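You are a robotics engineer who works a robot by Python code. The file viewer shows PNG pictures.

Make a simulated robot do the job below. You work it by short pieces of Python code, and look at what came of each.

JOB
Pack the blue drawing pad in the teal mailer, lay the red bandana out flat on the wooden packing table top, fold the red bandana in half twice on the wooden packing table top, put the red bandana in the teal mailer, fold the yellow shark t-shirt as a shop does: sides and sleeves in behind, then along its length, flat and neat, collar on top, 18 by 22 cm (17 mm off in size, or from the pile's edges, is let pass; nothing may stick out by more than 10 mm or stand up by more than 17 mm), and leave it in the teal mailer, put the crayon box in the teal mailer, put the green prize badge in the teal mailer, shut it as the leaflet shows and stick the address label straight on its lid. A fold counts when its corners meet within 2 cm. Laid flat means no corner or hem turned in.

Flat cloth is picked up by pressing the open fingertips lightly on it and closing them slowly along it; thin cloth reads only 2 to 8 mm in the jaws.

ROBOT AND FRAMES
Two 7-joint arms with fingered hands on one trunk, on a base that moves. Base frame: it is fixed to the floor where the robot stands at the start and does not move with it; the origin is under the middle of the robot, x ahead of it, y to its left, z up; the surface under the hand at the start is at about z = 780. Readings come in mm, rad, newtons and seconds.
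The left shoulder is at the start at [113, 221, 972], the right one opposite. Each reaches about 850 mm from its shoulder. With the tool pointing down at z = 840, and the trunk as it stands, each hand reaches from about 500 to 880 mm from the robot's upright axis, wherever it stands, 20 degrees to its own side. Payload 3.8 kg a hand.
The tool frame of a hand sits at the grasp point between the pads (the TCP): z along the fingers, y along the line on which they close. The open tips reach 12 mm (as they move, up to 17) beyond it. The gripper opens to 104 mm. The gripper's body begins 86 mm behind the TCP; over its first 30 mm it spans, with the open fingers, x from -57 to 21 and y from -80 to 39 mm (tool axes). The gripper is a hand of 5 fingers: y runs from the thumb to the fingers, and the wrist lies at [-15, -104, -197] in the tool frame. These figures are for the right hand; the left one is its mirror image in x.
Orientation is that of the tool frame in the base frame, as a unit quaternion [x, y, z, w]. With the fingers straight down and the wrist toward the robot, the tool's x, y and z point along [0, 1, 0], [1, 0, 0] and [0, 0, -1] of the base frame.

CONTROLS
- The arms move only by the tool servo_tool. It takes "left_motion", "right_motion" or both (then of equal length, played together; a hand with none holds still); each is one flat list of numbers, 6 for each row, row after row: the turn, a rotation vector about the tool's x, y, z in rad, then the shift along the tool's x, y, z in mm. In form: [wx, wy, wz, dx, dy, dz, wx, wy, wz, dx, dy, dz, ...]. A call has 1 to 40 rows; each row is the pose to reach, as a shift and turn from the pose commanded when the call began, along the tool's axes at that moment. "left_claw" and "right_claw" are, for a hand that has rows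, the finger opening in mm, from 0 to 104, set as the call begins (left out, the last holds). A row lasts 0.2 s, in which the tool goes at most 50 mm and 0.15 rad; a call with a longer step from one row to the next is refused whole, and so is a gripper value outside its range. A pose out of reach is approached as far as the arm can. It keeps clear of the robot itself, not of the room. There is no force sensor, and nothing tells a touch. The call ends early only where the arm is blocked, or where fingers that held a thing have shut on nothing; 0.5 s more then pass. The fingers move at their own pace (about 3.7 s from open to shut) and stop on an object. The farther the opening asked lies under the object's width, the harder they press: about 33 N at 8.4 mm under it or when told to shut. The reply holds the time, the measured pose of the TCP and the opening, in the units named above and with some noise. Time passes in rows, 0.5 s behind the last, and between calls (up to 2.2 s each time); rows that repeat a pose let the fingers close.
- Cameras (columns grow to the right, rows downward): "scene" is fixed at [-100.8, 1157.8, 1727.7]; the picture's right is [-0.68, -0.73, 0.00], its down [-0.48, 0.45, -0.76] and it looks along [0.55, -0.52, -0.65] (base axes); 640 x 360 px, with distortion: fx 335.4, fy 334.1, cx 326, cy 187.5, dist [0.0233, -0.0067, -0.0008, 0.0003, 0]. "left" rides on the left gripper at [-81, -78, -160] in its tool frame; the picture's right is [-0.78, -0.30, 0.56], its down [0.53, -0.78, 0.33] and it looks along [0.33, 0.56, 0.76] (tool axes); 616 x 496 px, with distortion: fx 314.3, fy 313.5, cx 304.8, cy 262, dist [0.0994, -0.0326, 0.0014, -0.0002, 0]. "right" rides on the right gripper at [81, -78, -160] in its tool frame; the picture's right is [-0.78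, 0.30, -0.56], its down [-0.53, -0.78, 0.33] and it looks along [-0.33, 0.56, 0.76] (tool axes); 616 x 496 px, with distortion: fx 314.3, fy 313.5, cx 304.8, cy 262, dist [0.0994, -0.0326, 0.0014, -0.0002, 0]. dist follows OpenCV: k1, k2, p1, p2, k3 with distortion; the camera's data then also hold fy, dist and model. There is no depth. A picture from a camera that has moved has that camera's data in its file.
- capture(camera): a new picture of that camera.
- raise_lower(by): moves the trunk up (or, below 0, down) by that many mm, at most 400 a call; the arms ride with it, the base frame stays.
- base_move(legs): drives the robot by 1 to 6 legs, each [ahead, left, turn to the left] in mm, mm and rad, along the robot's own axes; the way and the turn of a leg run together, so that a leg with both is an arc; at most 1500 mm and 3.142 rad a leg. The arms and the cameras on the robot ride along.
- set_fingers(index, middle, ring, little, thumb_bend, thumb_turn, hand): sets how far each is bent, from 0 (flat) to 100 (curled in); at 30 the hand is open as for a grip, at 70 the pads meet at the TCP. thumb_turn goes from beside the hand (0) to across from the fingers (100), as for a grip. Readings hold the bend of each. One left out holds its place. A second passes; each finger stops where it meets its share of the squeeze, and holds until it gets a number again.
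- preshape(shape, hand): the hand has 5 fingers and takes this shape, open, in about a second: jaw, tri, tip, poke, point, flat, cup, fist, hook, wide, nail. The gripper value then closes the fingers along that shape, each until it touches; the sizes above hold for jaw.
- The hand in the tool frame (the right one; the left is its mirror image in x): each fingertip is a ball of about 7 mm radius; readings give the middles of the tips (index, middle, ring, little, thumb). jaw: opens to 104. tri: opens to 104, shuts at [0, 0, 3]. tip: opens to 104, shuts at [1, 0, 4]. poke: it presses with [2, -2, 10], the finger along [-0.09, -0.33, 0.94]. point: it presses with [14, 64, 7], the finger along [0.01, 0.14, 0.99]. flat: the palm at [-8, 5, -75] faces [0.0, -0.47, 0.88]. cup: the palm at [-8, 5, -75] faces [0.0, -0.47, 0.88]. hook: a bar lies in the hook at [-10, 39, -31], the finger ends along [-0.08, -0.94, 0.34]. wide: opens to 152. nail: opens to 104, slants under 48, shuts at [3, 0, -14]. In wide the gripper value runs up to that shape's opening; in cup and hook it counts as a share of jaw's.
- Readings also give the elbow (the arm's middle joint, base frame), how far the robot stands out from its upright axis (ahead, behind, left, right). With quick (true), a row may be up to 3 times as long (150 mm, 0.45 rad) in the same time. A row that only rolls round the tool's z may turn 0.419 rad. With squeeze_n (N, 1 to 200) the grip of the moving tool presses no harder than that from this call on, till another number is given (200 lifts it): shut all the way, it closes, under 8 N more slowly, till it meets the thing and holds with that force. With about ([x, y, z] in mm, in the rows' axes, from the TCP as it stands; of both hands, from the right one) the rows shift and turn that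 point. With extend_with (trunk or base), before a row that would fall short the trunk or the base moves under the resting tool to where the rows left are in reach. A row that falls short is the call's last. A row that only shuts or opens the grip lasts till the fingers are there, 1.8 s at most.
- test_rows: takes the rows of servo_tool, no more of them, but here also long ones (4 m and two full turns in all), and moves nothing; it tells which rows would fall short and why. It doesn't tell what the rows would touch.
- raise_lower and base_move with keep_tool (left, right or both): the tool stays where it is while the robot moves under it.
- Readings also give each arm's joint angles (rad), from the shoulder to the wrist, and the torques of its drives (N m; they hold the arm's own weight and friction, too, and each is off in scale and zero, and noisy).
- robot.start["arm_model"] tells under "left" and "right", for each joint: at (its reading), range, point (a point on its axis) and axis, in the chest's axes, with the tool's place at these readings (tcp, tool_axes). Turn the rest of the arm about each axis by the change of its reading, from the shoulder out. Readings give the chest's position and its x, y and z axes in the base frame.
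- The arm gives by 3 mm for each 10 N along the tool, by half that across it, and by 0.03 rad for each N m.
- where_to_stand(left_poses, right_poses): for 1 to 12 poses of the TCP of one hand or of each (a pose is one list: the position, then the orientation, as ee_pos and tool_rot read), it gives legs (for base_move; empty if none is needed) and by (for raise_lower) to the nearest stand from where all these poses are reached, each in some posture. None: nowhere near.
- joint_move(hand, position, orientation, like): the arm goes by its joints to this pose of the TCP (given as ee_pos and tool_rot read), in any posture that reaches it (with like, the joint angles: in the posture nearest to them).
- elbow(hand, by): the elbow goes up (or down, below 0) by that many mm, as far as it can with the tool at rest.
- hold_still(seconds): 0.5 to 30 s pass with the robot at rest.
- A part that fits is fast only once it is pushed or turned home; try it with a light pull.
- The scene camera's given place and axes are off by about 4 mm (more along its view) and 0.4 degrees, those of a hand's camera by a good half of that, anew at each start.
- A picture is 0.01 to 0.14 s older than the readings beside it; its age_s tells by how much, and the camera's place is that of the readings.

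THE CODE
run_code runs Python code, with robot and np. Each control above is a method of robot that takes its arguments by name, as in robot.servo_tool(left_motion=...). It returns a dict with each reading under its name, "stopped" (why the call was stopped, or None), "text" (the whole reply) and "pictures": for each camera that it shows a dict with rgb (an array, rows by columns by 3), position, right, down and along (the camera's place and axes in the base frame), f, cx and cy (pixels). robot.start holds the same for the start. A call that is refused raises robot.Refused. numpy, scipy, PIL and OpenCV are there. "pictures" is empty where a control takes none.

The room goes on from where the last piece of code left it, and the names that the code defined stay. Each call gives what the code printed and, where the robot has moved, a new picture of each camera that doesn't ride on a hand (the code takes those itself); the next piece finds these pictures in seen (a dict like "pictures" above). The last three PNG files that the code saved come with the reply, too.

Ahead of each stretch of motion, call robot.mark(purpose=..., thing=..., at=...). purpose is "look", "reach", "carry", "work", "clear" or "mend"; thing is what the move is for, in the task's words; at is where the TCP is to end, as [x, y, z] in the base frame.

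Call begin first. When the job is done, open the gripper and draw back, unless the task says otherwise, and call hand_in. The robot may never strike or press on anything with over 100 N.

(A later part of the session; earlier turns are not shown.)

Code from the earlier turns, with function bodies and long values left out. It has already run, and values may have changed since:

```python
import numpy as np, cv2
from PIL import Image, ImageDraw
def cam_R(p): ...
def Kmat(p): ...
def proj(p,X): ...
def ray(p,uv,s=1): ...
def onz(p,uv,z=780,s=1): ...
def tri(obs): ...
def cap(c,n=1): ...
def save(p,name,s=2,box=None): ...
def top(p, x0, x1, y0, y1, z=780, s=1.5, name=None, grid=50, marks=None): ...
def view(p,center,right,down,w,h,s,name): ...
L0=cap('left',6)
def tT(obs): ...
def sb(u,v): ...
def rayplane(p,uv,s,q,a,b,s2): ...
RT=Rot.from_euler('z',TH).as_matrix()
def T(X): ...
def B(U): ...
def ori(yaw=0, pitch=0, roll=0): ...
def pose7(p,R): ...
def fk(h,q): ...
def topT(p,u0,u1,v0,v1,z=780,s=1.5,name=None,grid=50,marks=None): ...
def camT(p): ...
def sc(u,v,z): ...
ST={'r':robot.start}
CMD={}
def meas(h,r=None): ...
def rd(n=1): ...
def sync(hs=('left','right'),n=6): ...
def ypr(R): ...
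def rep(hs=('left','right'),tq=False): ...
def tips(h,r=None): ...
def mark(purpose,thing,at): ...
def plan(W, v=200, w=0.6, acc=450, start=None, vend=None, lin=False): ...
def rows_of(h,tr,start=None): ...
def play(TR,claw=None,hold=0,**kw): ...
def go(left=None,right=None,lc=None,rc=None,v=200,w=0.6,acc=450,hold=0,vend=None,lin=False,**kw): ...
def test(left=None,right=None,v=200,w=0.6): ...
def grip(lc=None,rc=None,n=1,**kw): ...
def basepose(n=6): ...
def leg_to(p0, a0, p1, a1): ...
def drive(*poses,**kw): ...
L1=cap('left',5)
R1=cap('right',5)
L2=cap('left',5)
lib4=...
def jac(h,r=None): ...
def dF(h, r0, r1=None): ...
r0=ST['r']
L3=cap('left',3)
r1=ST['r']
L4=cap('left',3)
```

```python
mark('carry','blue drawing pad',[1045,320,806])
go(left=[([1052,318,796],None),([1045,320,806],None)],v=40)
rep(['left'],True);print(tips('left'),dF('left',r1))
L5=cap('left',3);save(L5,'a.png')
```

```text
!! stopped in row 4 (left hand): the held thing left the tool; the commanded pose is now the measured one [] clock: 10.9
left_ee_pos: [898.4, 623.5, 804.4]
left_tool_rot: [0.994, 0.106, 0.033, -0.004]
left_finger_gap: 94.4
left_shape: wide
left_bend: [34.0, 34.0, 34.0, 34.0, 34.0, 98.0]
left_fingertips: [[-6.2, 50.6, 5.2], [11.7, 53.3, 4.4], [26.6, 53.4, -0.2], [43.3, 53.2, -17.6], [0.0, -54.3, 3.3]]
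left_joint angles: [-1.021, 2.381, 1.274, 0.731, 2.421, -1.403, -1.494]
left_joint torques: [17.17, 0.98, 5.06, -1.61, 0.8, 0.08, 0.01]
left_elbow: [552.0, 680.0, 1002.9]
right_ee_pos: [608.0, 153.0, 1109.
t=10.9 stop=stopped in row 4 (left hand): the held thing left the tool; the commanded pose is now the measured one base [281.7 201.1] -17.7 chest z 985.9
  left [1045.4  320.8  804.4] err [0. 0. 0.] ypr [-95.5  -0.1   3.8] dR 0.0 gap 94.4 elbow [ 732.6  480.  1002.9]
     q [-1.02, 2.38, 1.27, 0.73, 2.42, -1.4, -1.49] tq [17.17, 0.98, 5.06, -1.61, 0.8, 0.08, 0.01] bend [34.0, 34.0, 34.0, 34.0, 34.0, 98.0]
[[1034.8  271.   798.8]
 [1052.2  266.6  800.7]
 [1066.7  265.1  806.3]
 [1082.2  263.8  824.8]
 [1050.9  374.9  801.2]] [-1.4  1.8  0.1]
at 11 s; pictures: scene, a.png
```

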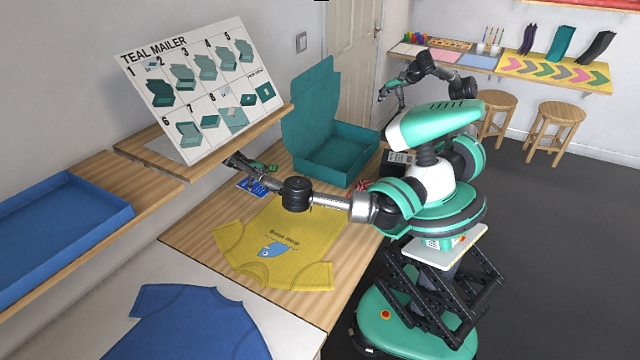

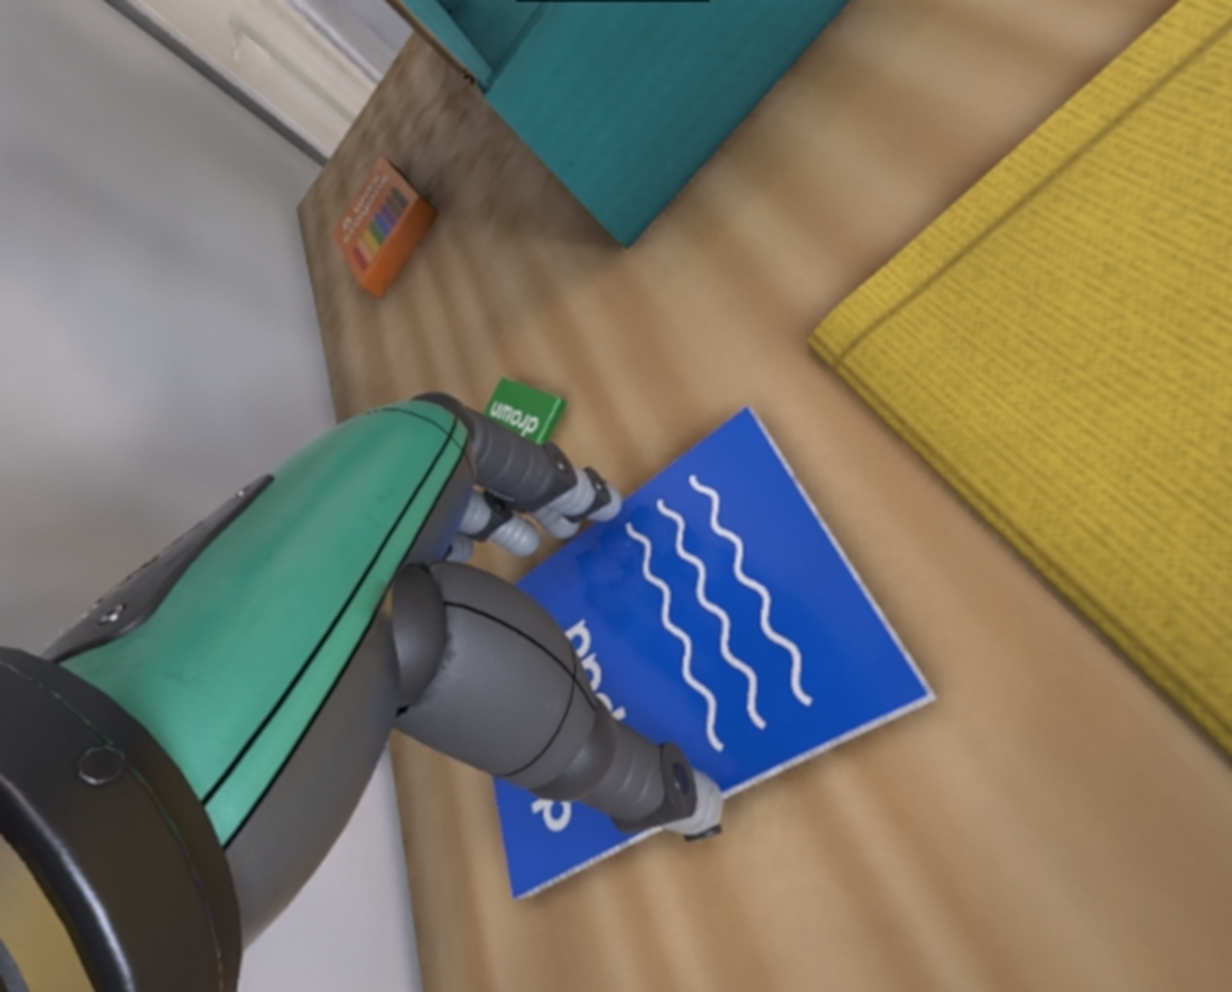

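```python
c=[T(onz(L5,uv,783,2)) for uv in [(749,406),(932,696),(514,896)]]
print(c,(c[0]+c[2])/2)
pc=(c[0]+c[2])/2
mark('mend','blue drawing pad',[pc[0]-2,pc[1],784])
go(left=[([1049,319,803],ori(-95.7,1,2.5)),([pc[0]-2,pc[1],797],ori(-95.9,2.2,1)),([pc[0]-2,pc[1],783.5],None)],lc=111,v=25)
rep(['left'],True);print(tips('left'),dF('left',r1))
```

```text
[array([974.3, 267.8, 783. ]), array([984.8, 372.6, 783. ]), array([1132.2,  357. ,  783. ])] [1053.2  312.4  783. ]
t=12.6 stop=None base [281.7 201.1] -17.7 chest z 986.0
  left [1051.   312.4  785.9] err [-0.2 -0.   2.4] ypr [-95.9   1.6   1.2] dR 0.6 gap 109.5 elbow [745.1 443.6 987. ]
     q [-1.11, 2.51, 1.3, 0.5, 2.47, -1.49, -1.57] tq [15.68, 0.36, 2.63, -1.08, 0.59, 0.11, 0.06] bend [29.0, 28.0, 28.0, 27.0, 38.0, 97.0]
[[1039.4  253.7  785.8]
 [1055.4  248.4  786.3]
 [1070.9  247.   789.7]
 [1086.1  249.3  810.2]
 [1059.1  375.6  785. ]] [0.1 0.4 3.1]
at 13 s; pictures: scene
```

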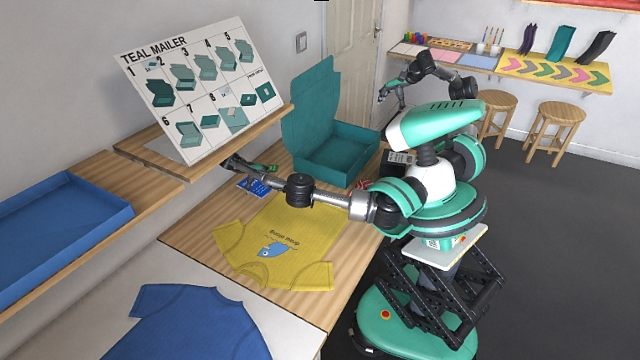

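```python
mark('mend','blue drawing pad',CMD['left'][0])
grip(lc=92,n=4,squeeze_n=10)
rep(['left'],True);print(tips('left'),dF('left',r1))
L6=cap('left',3);save(L6,'a.png',4,(200,170,500,490))
```

```text
t=14.2 stop=None base [281.7 201.2] -17.7 chest z 986.0
  left [1051.5  313.1  787.2] err [0.2 0.7 3.7] ypr [-95.7   1.9   1.3] dR 0.5 gap 101.9 elbow [745.1 443.6 987. ]
     q [-1.11, 2.51, 1.3, 0.49, 2.48, -1.49, -1.57] tq [13.41, 0.5, 2.87, -0.48, 0.65, 0.11, -0.04] bend [33.0, 33.0, 35.0, 38.0, 33.0, 97.0]
[[1040.1  258.5  785.6]
 [1056.7  257.7  785.3]
 [1073.   258.2  787.9]
 [1088.5  258.2  806.8]
 [1058.4  375.1  784.5]] [0.5 1.4 6.2]
at 14 s; pictures: scene, a.png
```

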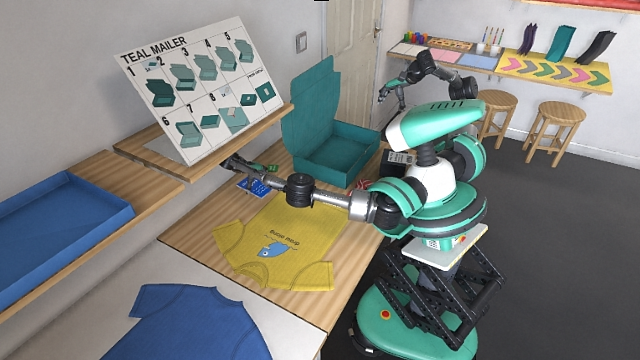

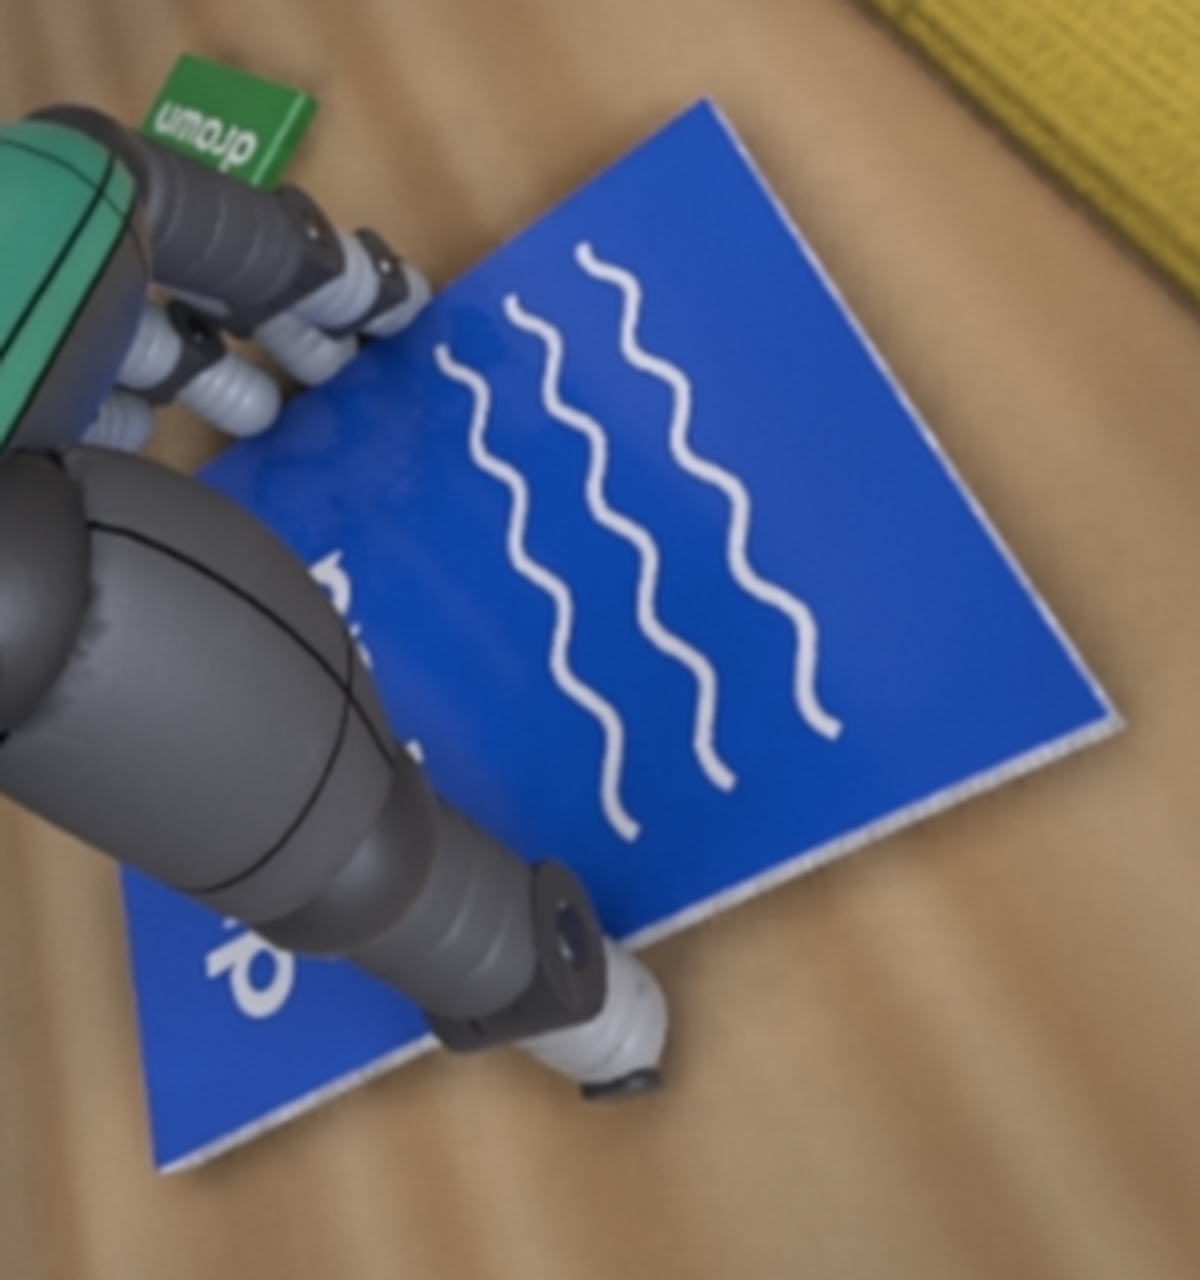

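```python
mark('carry','blue drawing pad',[1045,315,806])
p=CMD['left'][0]
go(left=[(p+[0,0,12],None),([1045,315,806],None)],v=30)
rep(['left'],True);print(tips('left'),dF('left',r1))
L5=cap('left',3);save(L5,'a.png')
```

```text
!! stopped in row 5 (left hand): the held thing left the tool; the commanded pose is now the measured one [] clock: 15.4
left_ee_pos: [901.4, 617.4, 804.9]
left_tool_rot: [0.994, 0.104, 0.012, 0.019]
left_finger_gap: 92.1
left_shape: wide
left_bend: [35.0, 35.0, 35.0, 36.0, 34.0, 98.0]
left_fingertips: [[-6.6, 52.0, 4.2], [10.7, 53.4, 4.7], [27.8, 53.1, -0.3], [43.0, 52.2, -16.0], [-0.2, -52.5, 2.7]]
left_joint angles: [-1.063, 2.461, 1.299, 0.576, 2.466, -1.491, -1.525]
left_joint torques: [17.95, 0.13, 3.91, -1.31, 0.7, 0.18, 0.05]
left_elbow: [567.2, 661.1, 997.1]
right_ee_pos: [608.1, 152.8, 1109.3
t=15.4 stop=stopped in row 5 (left hand): the held thing left the tool; the commanded pose is now the measured one base [281.7 201.1] -17.7 chest z 985.9
  left [1046.4  314.1  804.9] err [0. 0. 0.] ypr [-95.7   2.3   1.1] dR 0.0 gap 92.1 elbow [741.3 457.4 997.1]
     q [-1.06, 2.46, 1.3, 0.58, 2.47, -1.49, -1.52] tq [17.95, 0.13, 3.91, -1.31, 0.7, 0.18, 0.05] bend [35.0, 35.0, 35.0, 36.0, 34.0, 98.0]
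[[1034.7  262.9  802.7]
 [1051.8  259.8  802.6]
 [1068.7  258.6  807.9]
 [1083.7  258.6  823.8]
 [1051.6  366.2  800.1]] [-0.2  0.2 -0.8]
at 15 s; pictures: scene, a.png
```

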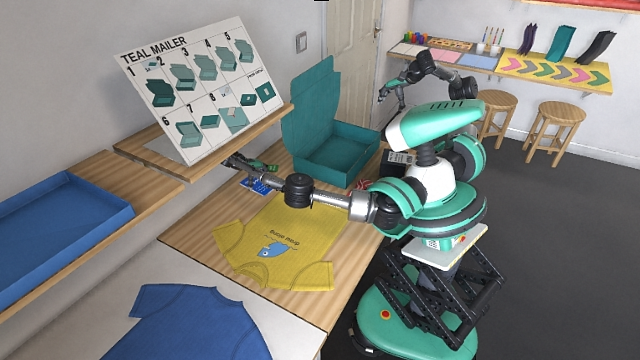

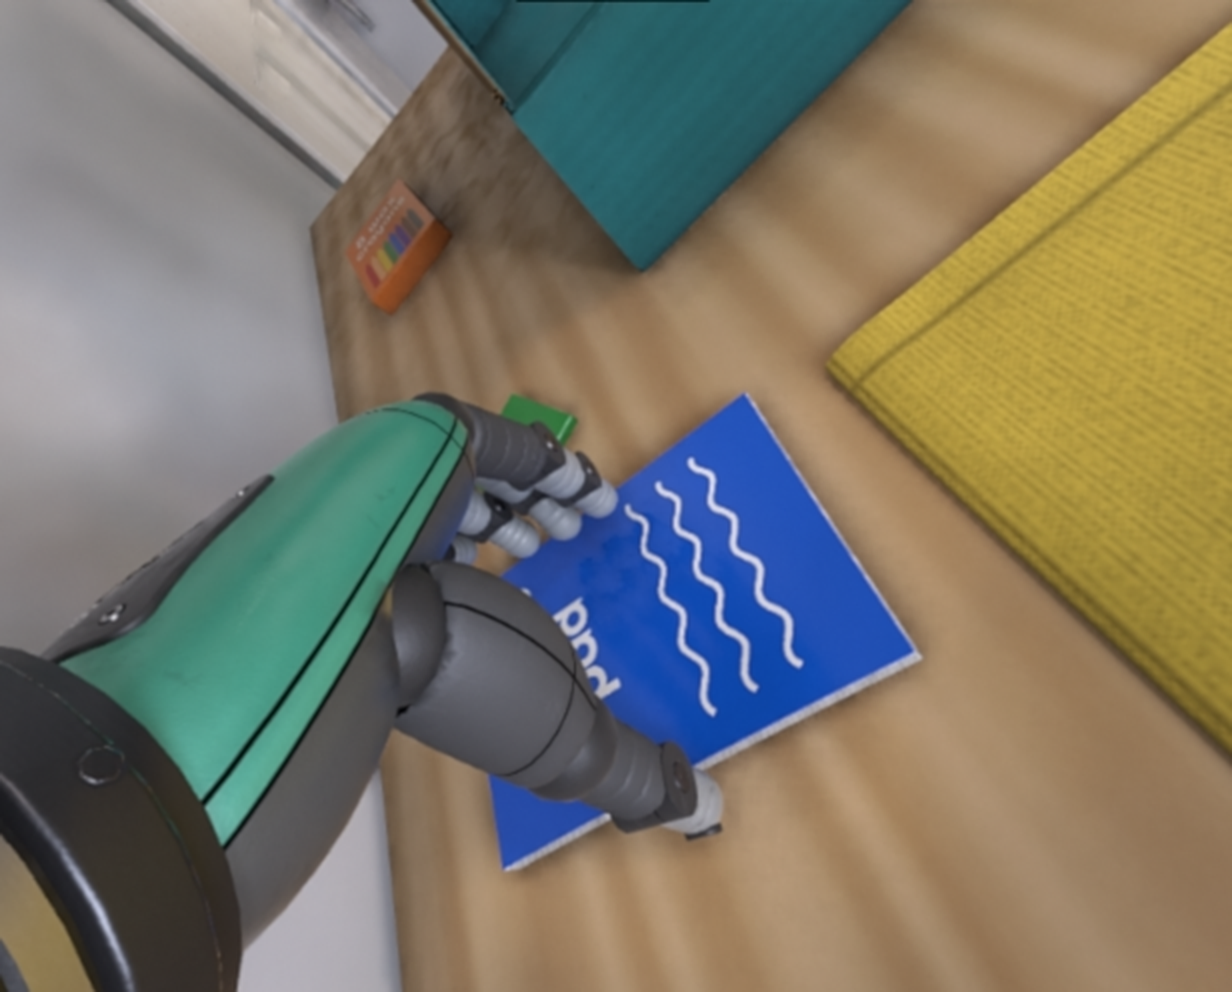

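```python
def drawtips(p,h,name,s=4,box=(200,170,500,490),r=None,rad=7):
    im=np.array(save(p,name,s,box));q=camT(p)
    for t in tips(h,r):
        d=t-q['position'];D=np.linalg.norm(d);d/=D;a=np.cross(d,[0,0,1.1]);a/=np.linalg.norm(a);b=np.cross(d,a)
        an=np.linspace(0,2*np.pi,40);uv=(proj(q,t+rad*(np.cos(an)[:,None]*a+np.sin(an)[:,None]*b))-box[:2]+.5)*s
        if np.isfinite(uv).all(): cv2.polylines(im,[uv.astype(np.int32)],True,(255,255,0),1)
    Image.fromarray(im).save(name)
L5=cap('left',10)
drawtips(L5,'left','a.png')
save(L5,'b.png',16,(410,300,475,360))
c=[T(onz(L5,uv,783,2)) for uv in [(746,393),(918,654),(504,868)]]
print(c,(c[0]+c[2])/2)
```

```text
[array([972.1, 250.5, 783. ]), array([981.5, 355.5, 783. ]), array([1129.3,  341.6,  783. ])] [1050.7  296.   783. ]
at 15 s; pictures: a.png, b.png
```

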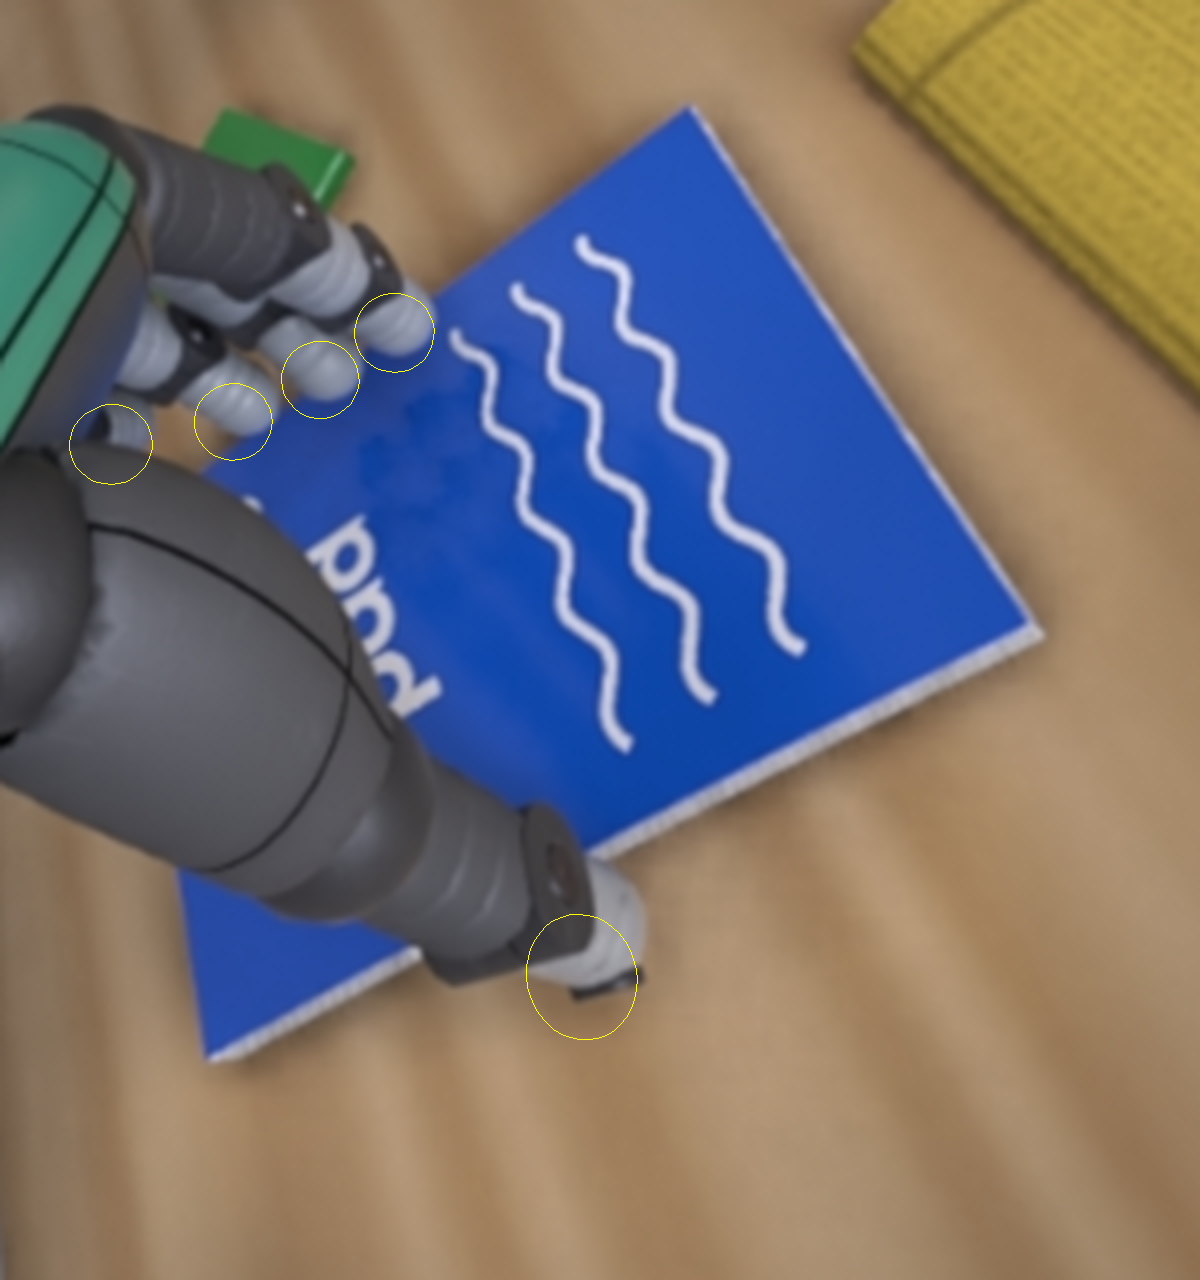

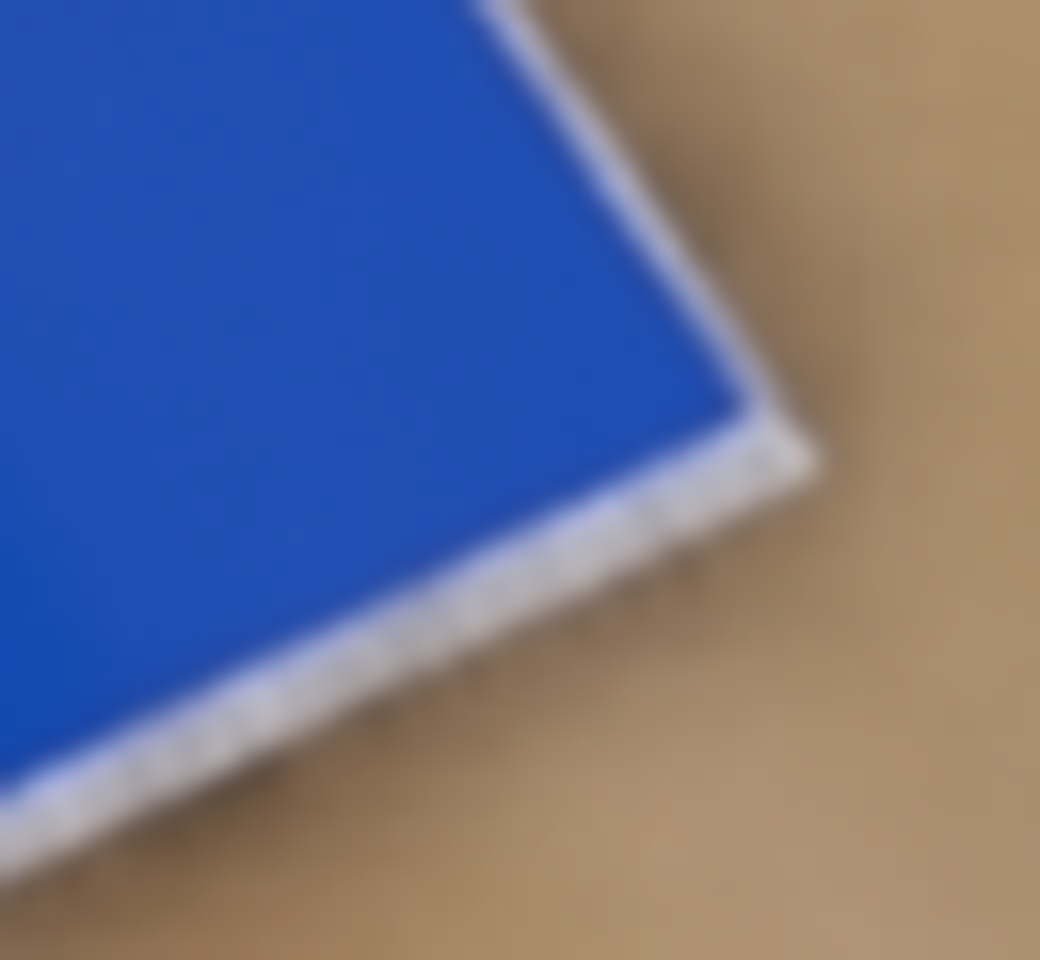

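```python
q=camT(L5);print(q['position'])
import matplotlib; matplotlib.use('Agg'); import matplotlib.pyplot as plt
fig,ax=plt.subplots(1,4,figsize=(16,5))
def prof(p,a,b,axx,t):
    a=np.array(a,float);b=np.array(b,float);d=(b-a)/np.linalg.norm(b-a)
    im=view(camT(p),(a+b)/2,d,[0,0,-1],np.linalg.norm(b-a),50,4,None).astype(float).mean(1)
    zz=a[2]+25-(np.arange(len(im))+.5)/4
    for k,cn in enumerate('rgb'): axx.plot(zz,im[:,k],cn)
    axx.set_title(t);axx.grid()
prof(L5,c[1]+(c[2]-c[1])*.05,c[1]+(c[2]-c[1])*.35,ax[0],'L5 left')
for p,uvs,axx in [(L1,[(793,346),(902,240)],ax[1]),(L0,[(490,386),(553,316)],ax[2]),(R1,[(0,333),(154,390)],ax[3])]:
    a,b=[T(onz(p,uv,785,2)) for uv in uvs]
    prof(p,a+(b-a)*.15,a+(b-a)*.85,axx,'front')
plt.savefig('a.png')
```

```text
[971.4 406.  959.5]
Traceback (most recent call last):
  File "code19", line 3, in <module>
    import matplotlib; matplotlib.use('Agg'); import matplotlib.pyplot as plt
    ^^^^^^^^^^^^^^^^^
ModuleNotFoundError: No module named 'matplotlib'
at 15 s; pictures: none, as the robot has not moved
```

```python
def prof(p,a,b,t):
    a=np.array(a,float);b=np.array(b,float);d=(b-a)/np.linalg.norm(b-a)
    im=view(camT(p),(a+b)/2,d,[0,0,-1],np.linalg.norm(b-a),26,1,None).astype(float).mean(1)
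    print(t);print(im[:,0].round().astype(int));print(im[:,2].round().astype(int))
prof(L5,c[1]+(c[2]-c[1])*.05,c[1]+(c[2]-c[1])*.35,'L5 left')
for p,uvs in [(L1,[(793,346),(902,240)]),(L0,[(490,386),(553,316)]),(R1,[(0,333),(154,390)])]:
    a,b=[T(onz(p,uv,785,2)) for uv in uvs]
    prof(p,a+(b-a)*.15,a+(b-a)*.85,'front')
```

```text
L5 left
[ 19  19  20  20  21  21  23  28  45  75 110 141 160 169 172 173 171 164 149 132 119 113 114 117 121 124]
[172 172 171 171 171 170 166 163 166 175 187 195 195 189 182 177 170 157 136 111  90  78  74  73  74  76]
front
[ 37  37  37  37  37  38  40  45  57  75  96 117 134 145 151 154 154 151 146 141 137 135 135 137 140 143]
[173 173 173 173 171 168 165 162 161 165 170 174 175 172 166 158 149 138 126 114 104  96  92  91  91  91]
front
[ 54  53  53  53  53  53  54  58  67  84 106 129 151 167 177 183 184 182 178 173 168 165 165 166 169 172]
[192 195 196 196 195 192 188 185 183 186 192 200 205 205 202 195 186 175 161 148 135 125 118 114 113 113]
front
[ 36  36  36  36  36  36  37  40  46  55  67  83 100 116 131 144 153 159 162 162 160 157 154 152 150 151]
[199 199 199 198 197 195 193 190 188 188 189 191 193 195 195 194 190 184 176 166 155 143 133 124 117 113]
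at 15 s; pictures: none, as the robot has not moved
```

```python
mark('mend','blue drawing pad',[1049,297.5,788])
go(left=[([1047,305,803],ori(-95.5,1.6,1.3)),([1049,297.5,798],ori(-95.4,1.0,1.5)),([1049,297.5,788],None)],lc=112,v=25,squeeze_n=5)
rep(['left'],True);print(tips('left'))
r2=ST['r']
L6=cap('left',3);drawtips(L6,'left','a.png')
```

```text
t=17.4 stop=None base [281.7 201.1] -17.7 chest z 985.9
  left [1049.   297.1  788. ] err [-0.  -0.4 -0. ] ypr [-95.4   0.8   1.4] dR 0.2 gap 112.1 elbow [742.6 449.6 991.9]
     q [-1.08, 2.49, 1.29, 0.59, 2.45, -1.44, -1.5] tq [17.5, -0.67, 4.14, -1.58, 0.69, 0.08, -0.01] bend [28.0, 28.0, 28.0, 30.0, 38.0, 97.0]
[[1036.8  235.9  787.7]
 [1053.6  233.8  787.3]
 [1071.1  231.8  791.4]
 [1085.2  236.7  809.3]
 [1055.4  359.8  788.4]]
at 17 s; pictures: scene, a.png
```

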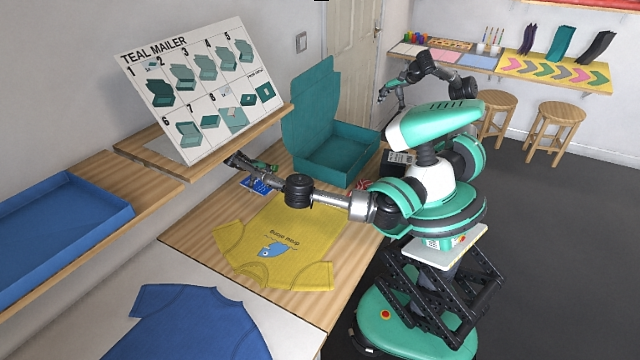

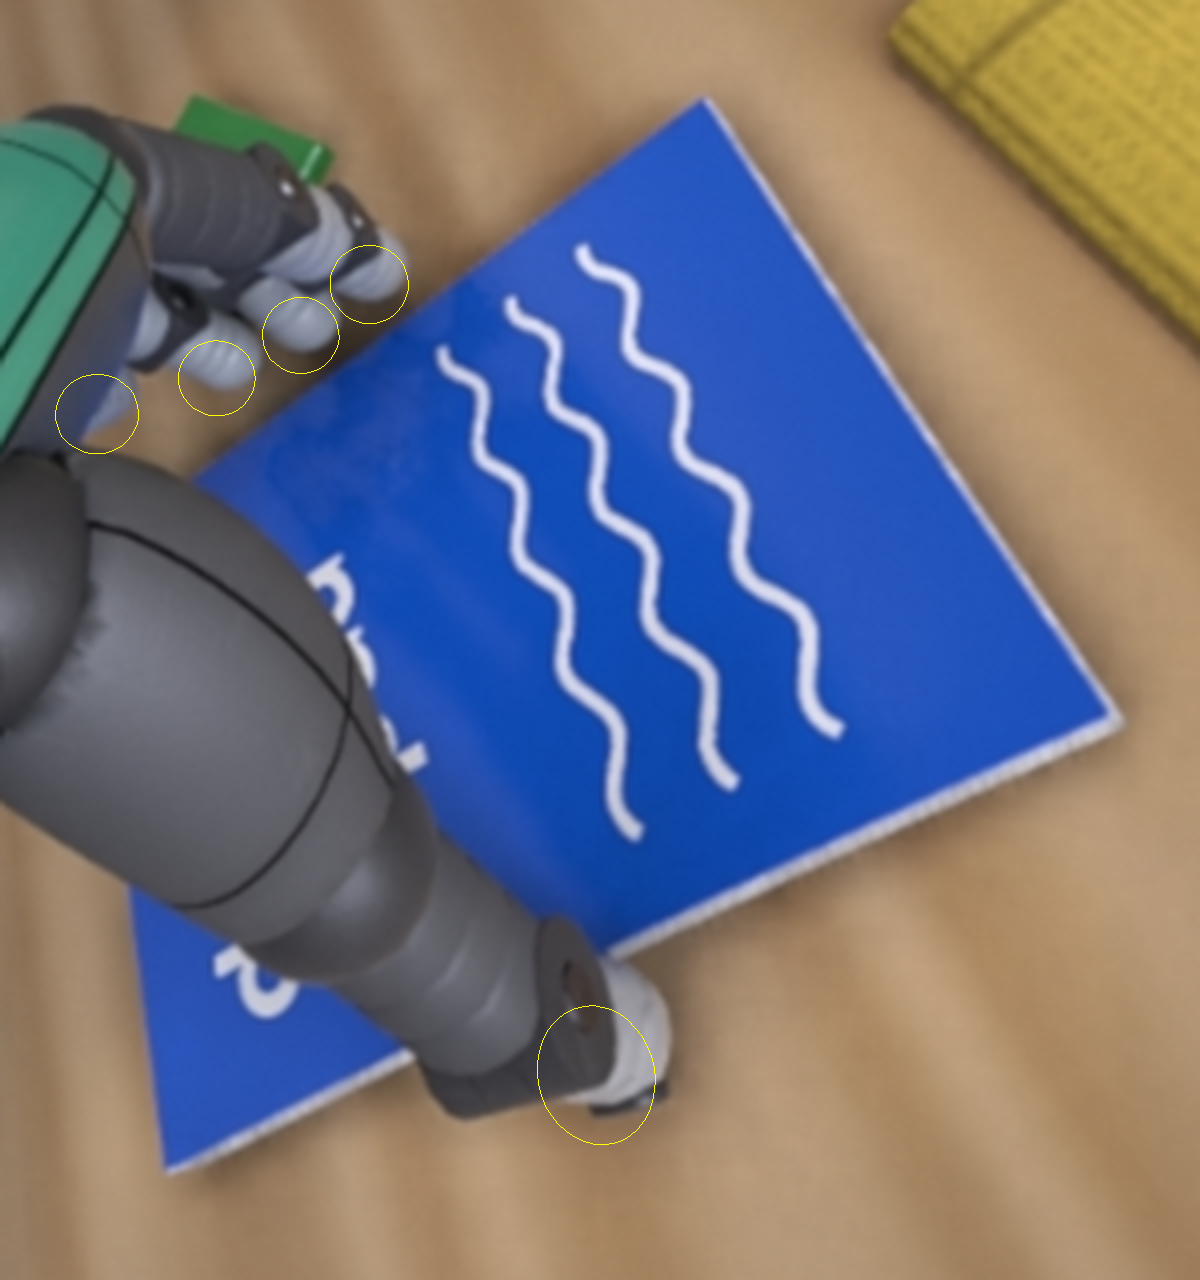

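```python
mark('mend','blue drawing pad',[1049,297.5,781])
ST['r']=robot.set_fingers(index=38,middle=38,ring=26,little=26,thumb_bend=38,hand='left')
rep(['left'],True);print(tips('left'),dF('left',r2))
go(left=[([1049,297.5,780],None)],v=25)
rep(['left'],True);print(tips('left'),dF('left',r2))
L6=cap('left',3);drawtips(L6,'left','a.png')
```

```text
t=18.6 stop=None base [281.7 201.1] -17.7 chest z 985.9
  left [1048.7  297.9  788.9] err [-0.3  0.4  0.9] ypr [-95.4   0.8   1.4] dR 0.2 gap 100.9 elbow [743.1 450.5 991.7]
     q [-1.08, 2.48, 1.29, 0.6, 2.45, -1.44, -1.5] tq [17.25, 0.75, 3.83, -1.31, 0.69, -0.02, 0.06] bend [32.0, 31.0, 28.0, 32.0, 36.0, 97.0]
[[1036.5  239.6  788.1]
 [1054.7  239.1  787. ]
 [1070.8  232.5  792.3]
 [1085.5  239.3  808.2]
 [1052.2  355.4  785.6]] [-0.2  1.8  1. ]
t=19.4 stop=None base [281.7 201.1] -17.7 chest z 986.2
  left [1048.6  297.3  786.8] err [-0.4 -0.2  6.8] ypr [-95.4   0.8   1.6] dR 0.3 gap 101.6 elbow [742.8 449.5 991. ]
     q [-1.09, 2.49, 1.29, 0.59, 2.45, -1.43, -1.51] tq [11.82, 0.77, 1.44, -0.05, -0.12, 0.15, 0.0] bend [31.0, 31.0, 28.0, 34.0, 37.0, 97.0]
[[1036.4  239.   785.9]
 [1054.1  239.4  785.9]
 [1070.7  231.9  790.2]
 [1085.2  240.2  806. ]
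 [1052.5  355.7  783.9]] [ 0.2  2.4 10.2]
at 19 s; pictures: scene, a.png
```

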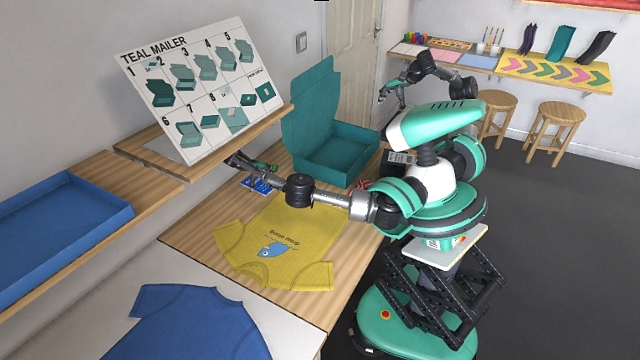

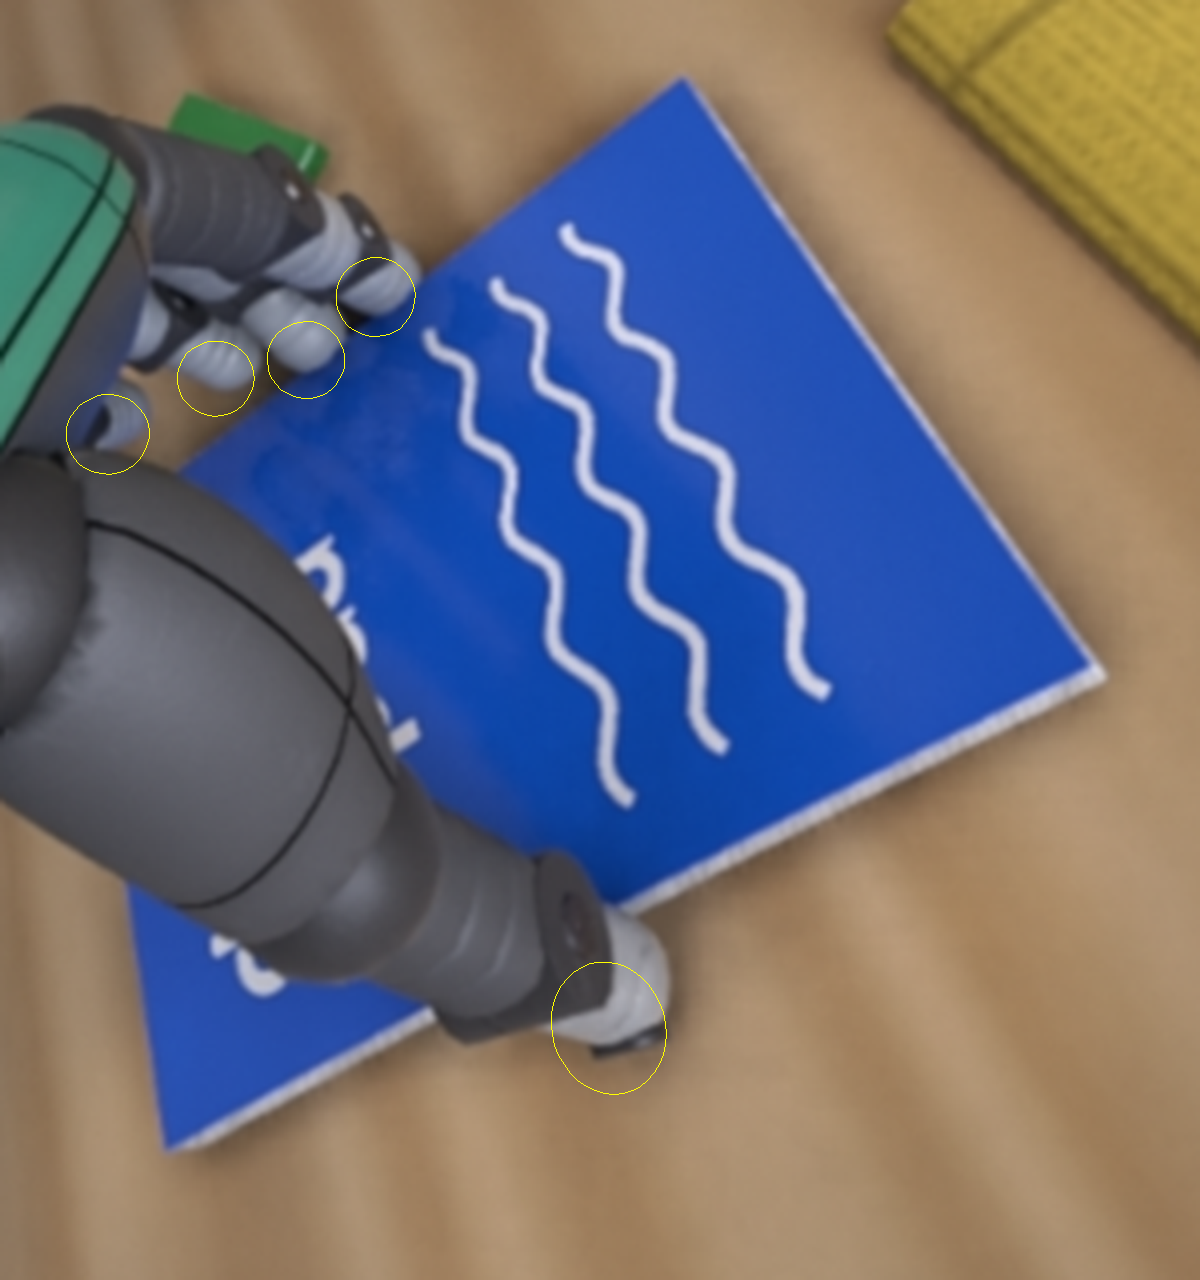

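```python
mark('mend','blue drawing pad',[1049,297.5,782])
go(left=[([1049,297.5,782],ori(-95.4,-0.3,1.3))],v=25)
ST['r']=robot.set_fingers(index=28,middle=28,hand='left')
rep(['left'],True);print(tips('left'),dF('left',r2))
ST['r']=robot.set_fingers(index=40,middle=40,hand='left')
rep(['left'],True);print(tips('left'),dF('left',r2))
L6=cap('left',3);drawtips(L6,'left','a.png',rad=.5)
```

```text
t=21.2 stop=None base [281.7 201.1] -17.7 chest z 986.1
  left [1048.6  296.8  785.9] err [-0.4 -0.7  3.9] ypr [-95.3  -0.2   1.4] dR 0.2 gap 105.4 elbow [743.9 449.1 992. ]
     q [-1.08, 2.49, 1.28, 0.6, 2.44, -1.43, -1.5] tq [13.83, -0.13, 3.14, -0.78, 0.3, 0.17, -0.05] bend [29.0, 28.0, 28.0, 38.0, 38.0, 97.0]
[[1035.8  236.1  784.6]
 [1053.8  232.5  784. ]
 [1070.8  231.5  788.2]
 [1085.8  243.7  801.7]
 [1052.   355.5  784.8]] [-0.2  1.3  6.1]
t=22.3 stop=None base [281.7 201.1] -17.7 chest z 986.1
  left [1048.6  296.4  785.9] err [-0.4 -1.1  3.9] ypr [-95.3  -0.1   1.5] dR 0.3 gap 102.6 elbow [743.9 449.1 992. ]
     q [-1.08, 2.49, 1.28, 0.6, 2.44, -1.43, -1.5] tq [13.95, -0.53, 2.72, -1.02, 0.04, 0.14, -0.05] bend [32.0, 29.0, 28.0, 35.0, 38.0, 97.0]
[[1036.3  238.2  782.6]
 [1053.3  234.   783.8]
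 [1070.8  231.1  788.4]
 [1086.2  240.5  804.1]
 [1051.5  354.9  784.5]] [-0.2  0.4  6.1]
at 22 s; pictures: scene, a.png
```

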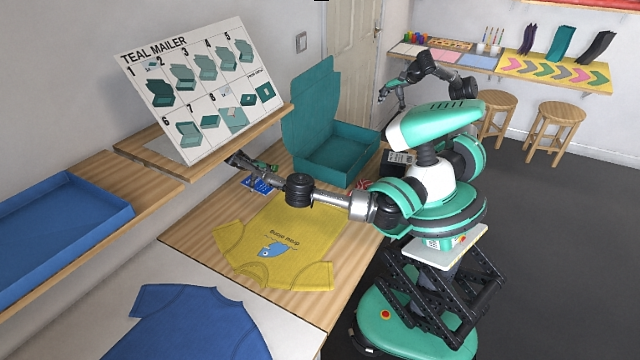

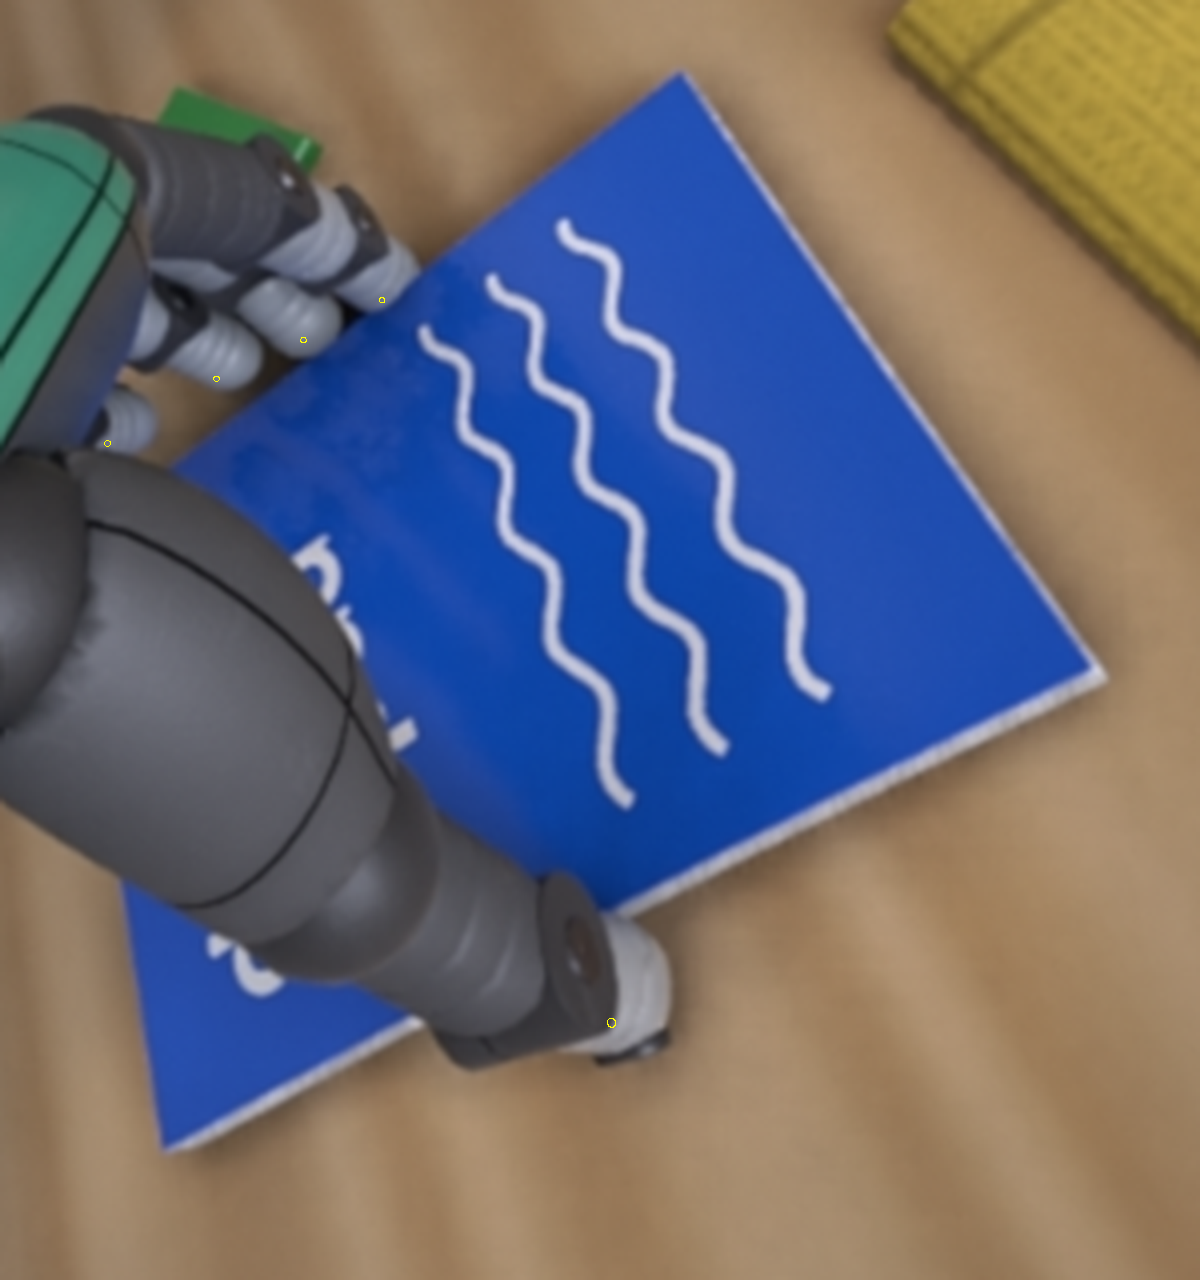

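```python
mark('carry','blue drawing pad',[1049,297.5,796])
play({'left':[(np.array([1049,297.5,z]),CMD['left'][1]) for z in [784,785.5,786.5,787.5,791,796]]})
rep(['left'],True);print(tips('left'),dF('left',r2))
L7=cap('left',3);drawtips(L7,'left','a.png',rad=.5)
```

```text
t=23.9 stop=None base [281.7 201.1] -17.7 chest z 986.1
  left [1049.4  297.7  796.1] err [0.4 0.2 0.1] ypr [-95.3  -0.3   1.3] dR 0.1 gap 102.3 elbow [743.2 447.2 996. ]
     q [-1.06, 2.5, 1.28, 0.59, 2.44, -1.45, -1.49] tq [18.41, 0.36, 4.7, -1.69, 0.88, 0.06, -0.01] bend [32.0, 29.0, 28.0, 35.0, 38.0, 97.0]
[[1037.2  239.5  792.5]
 [1055.4  236.5  794.2]
 [1071.6  232.4  798.2]
 [1086.1  241.   813.9]
 [1052.4  355.7  795.3]] [-0.6  1.4 -1.2]
at 24 s; pictures: scene, a.png
```

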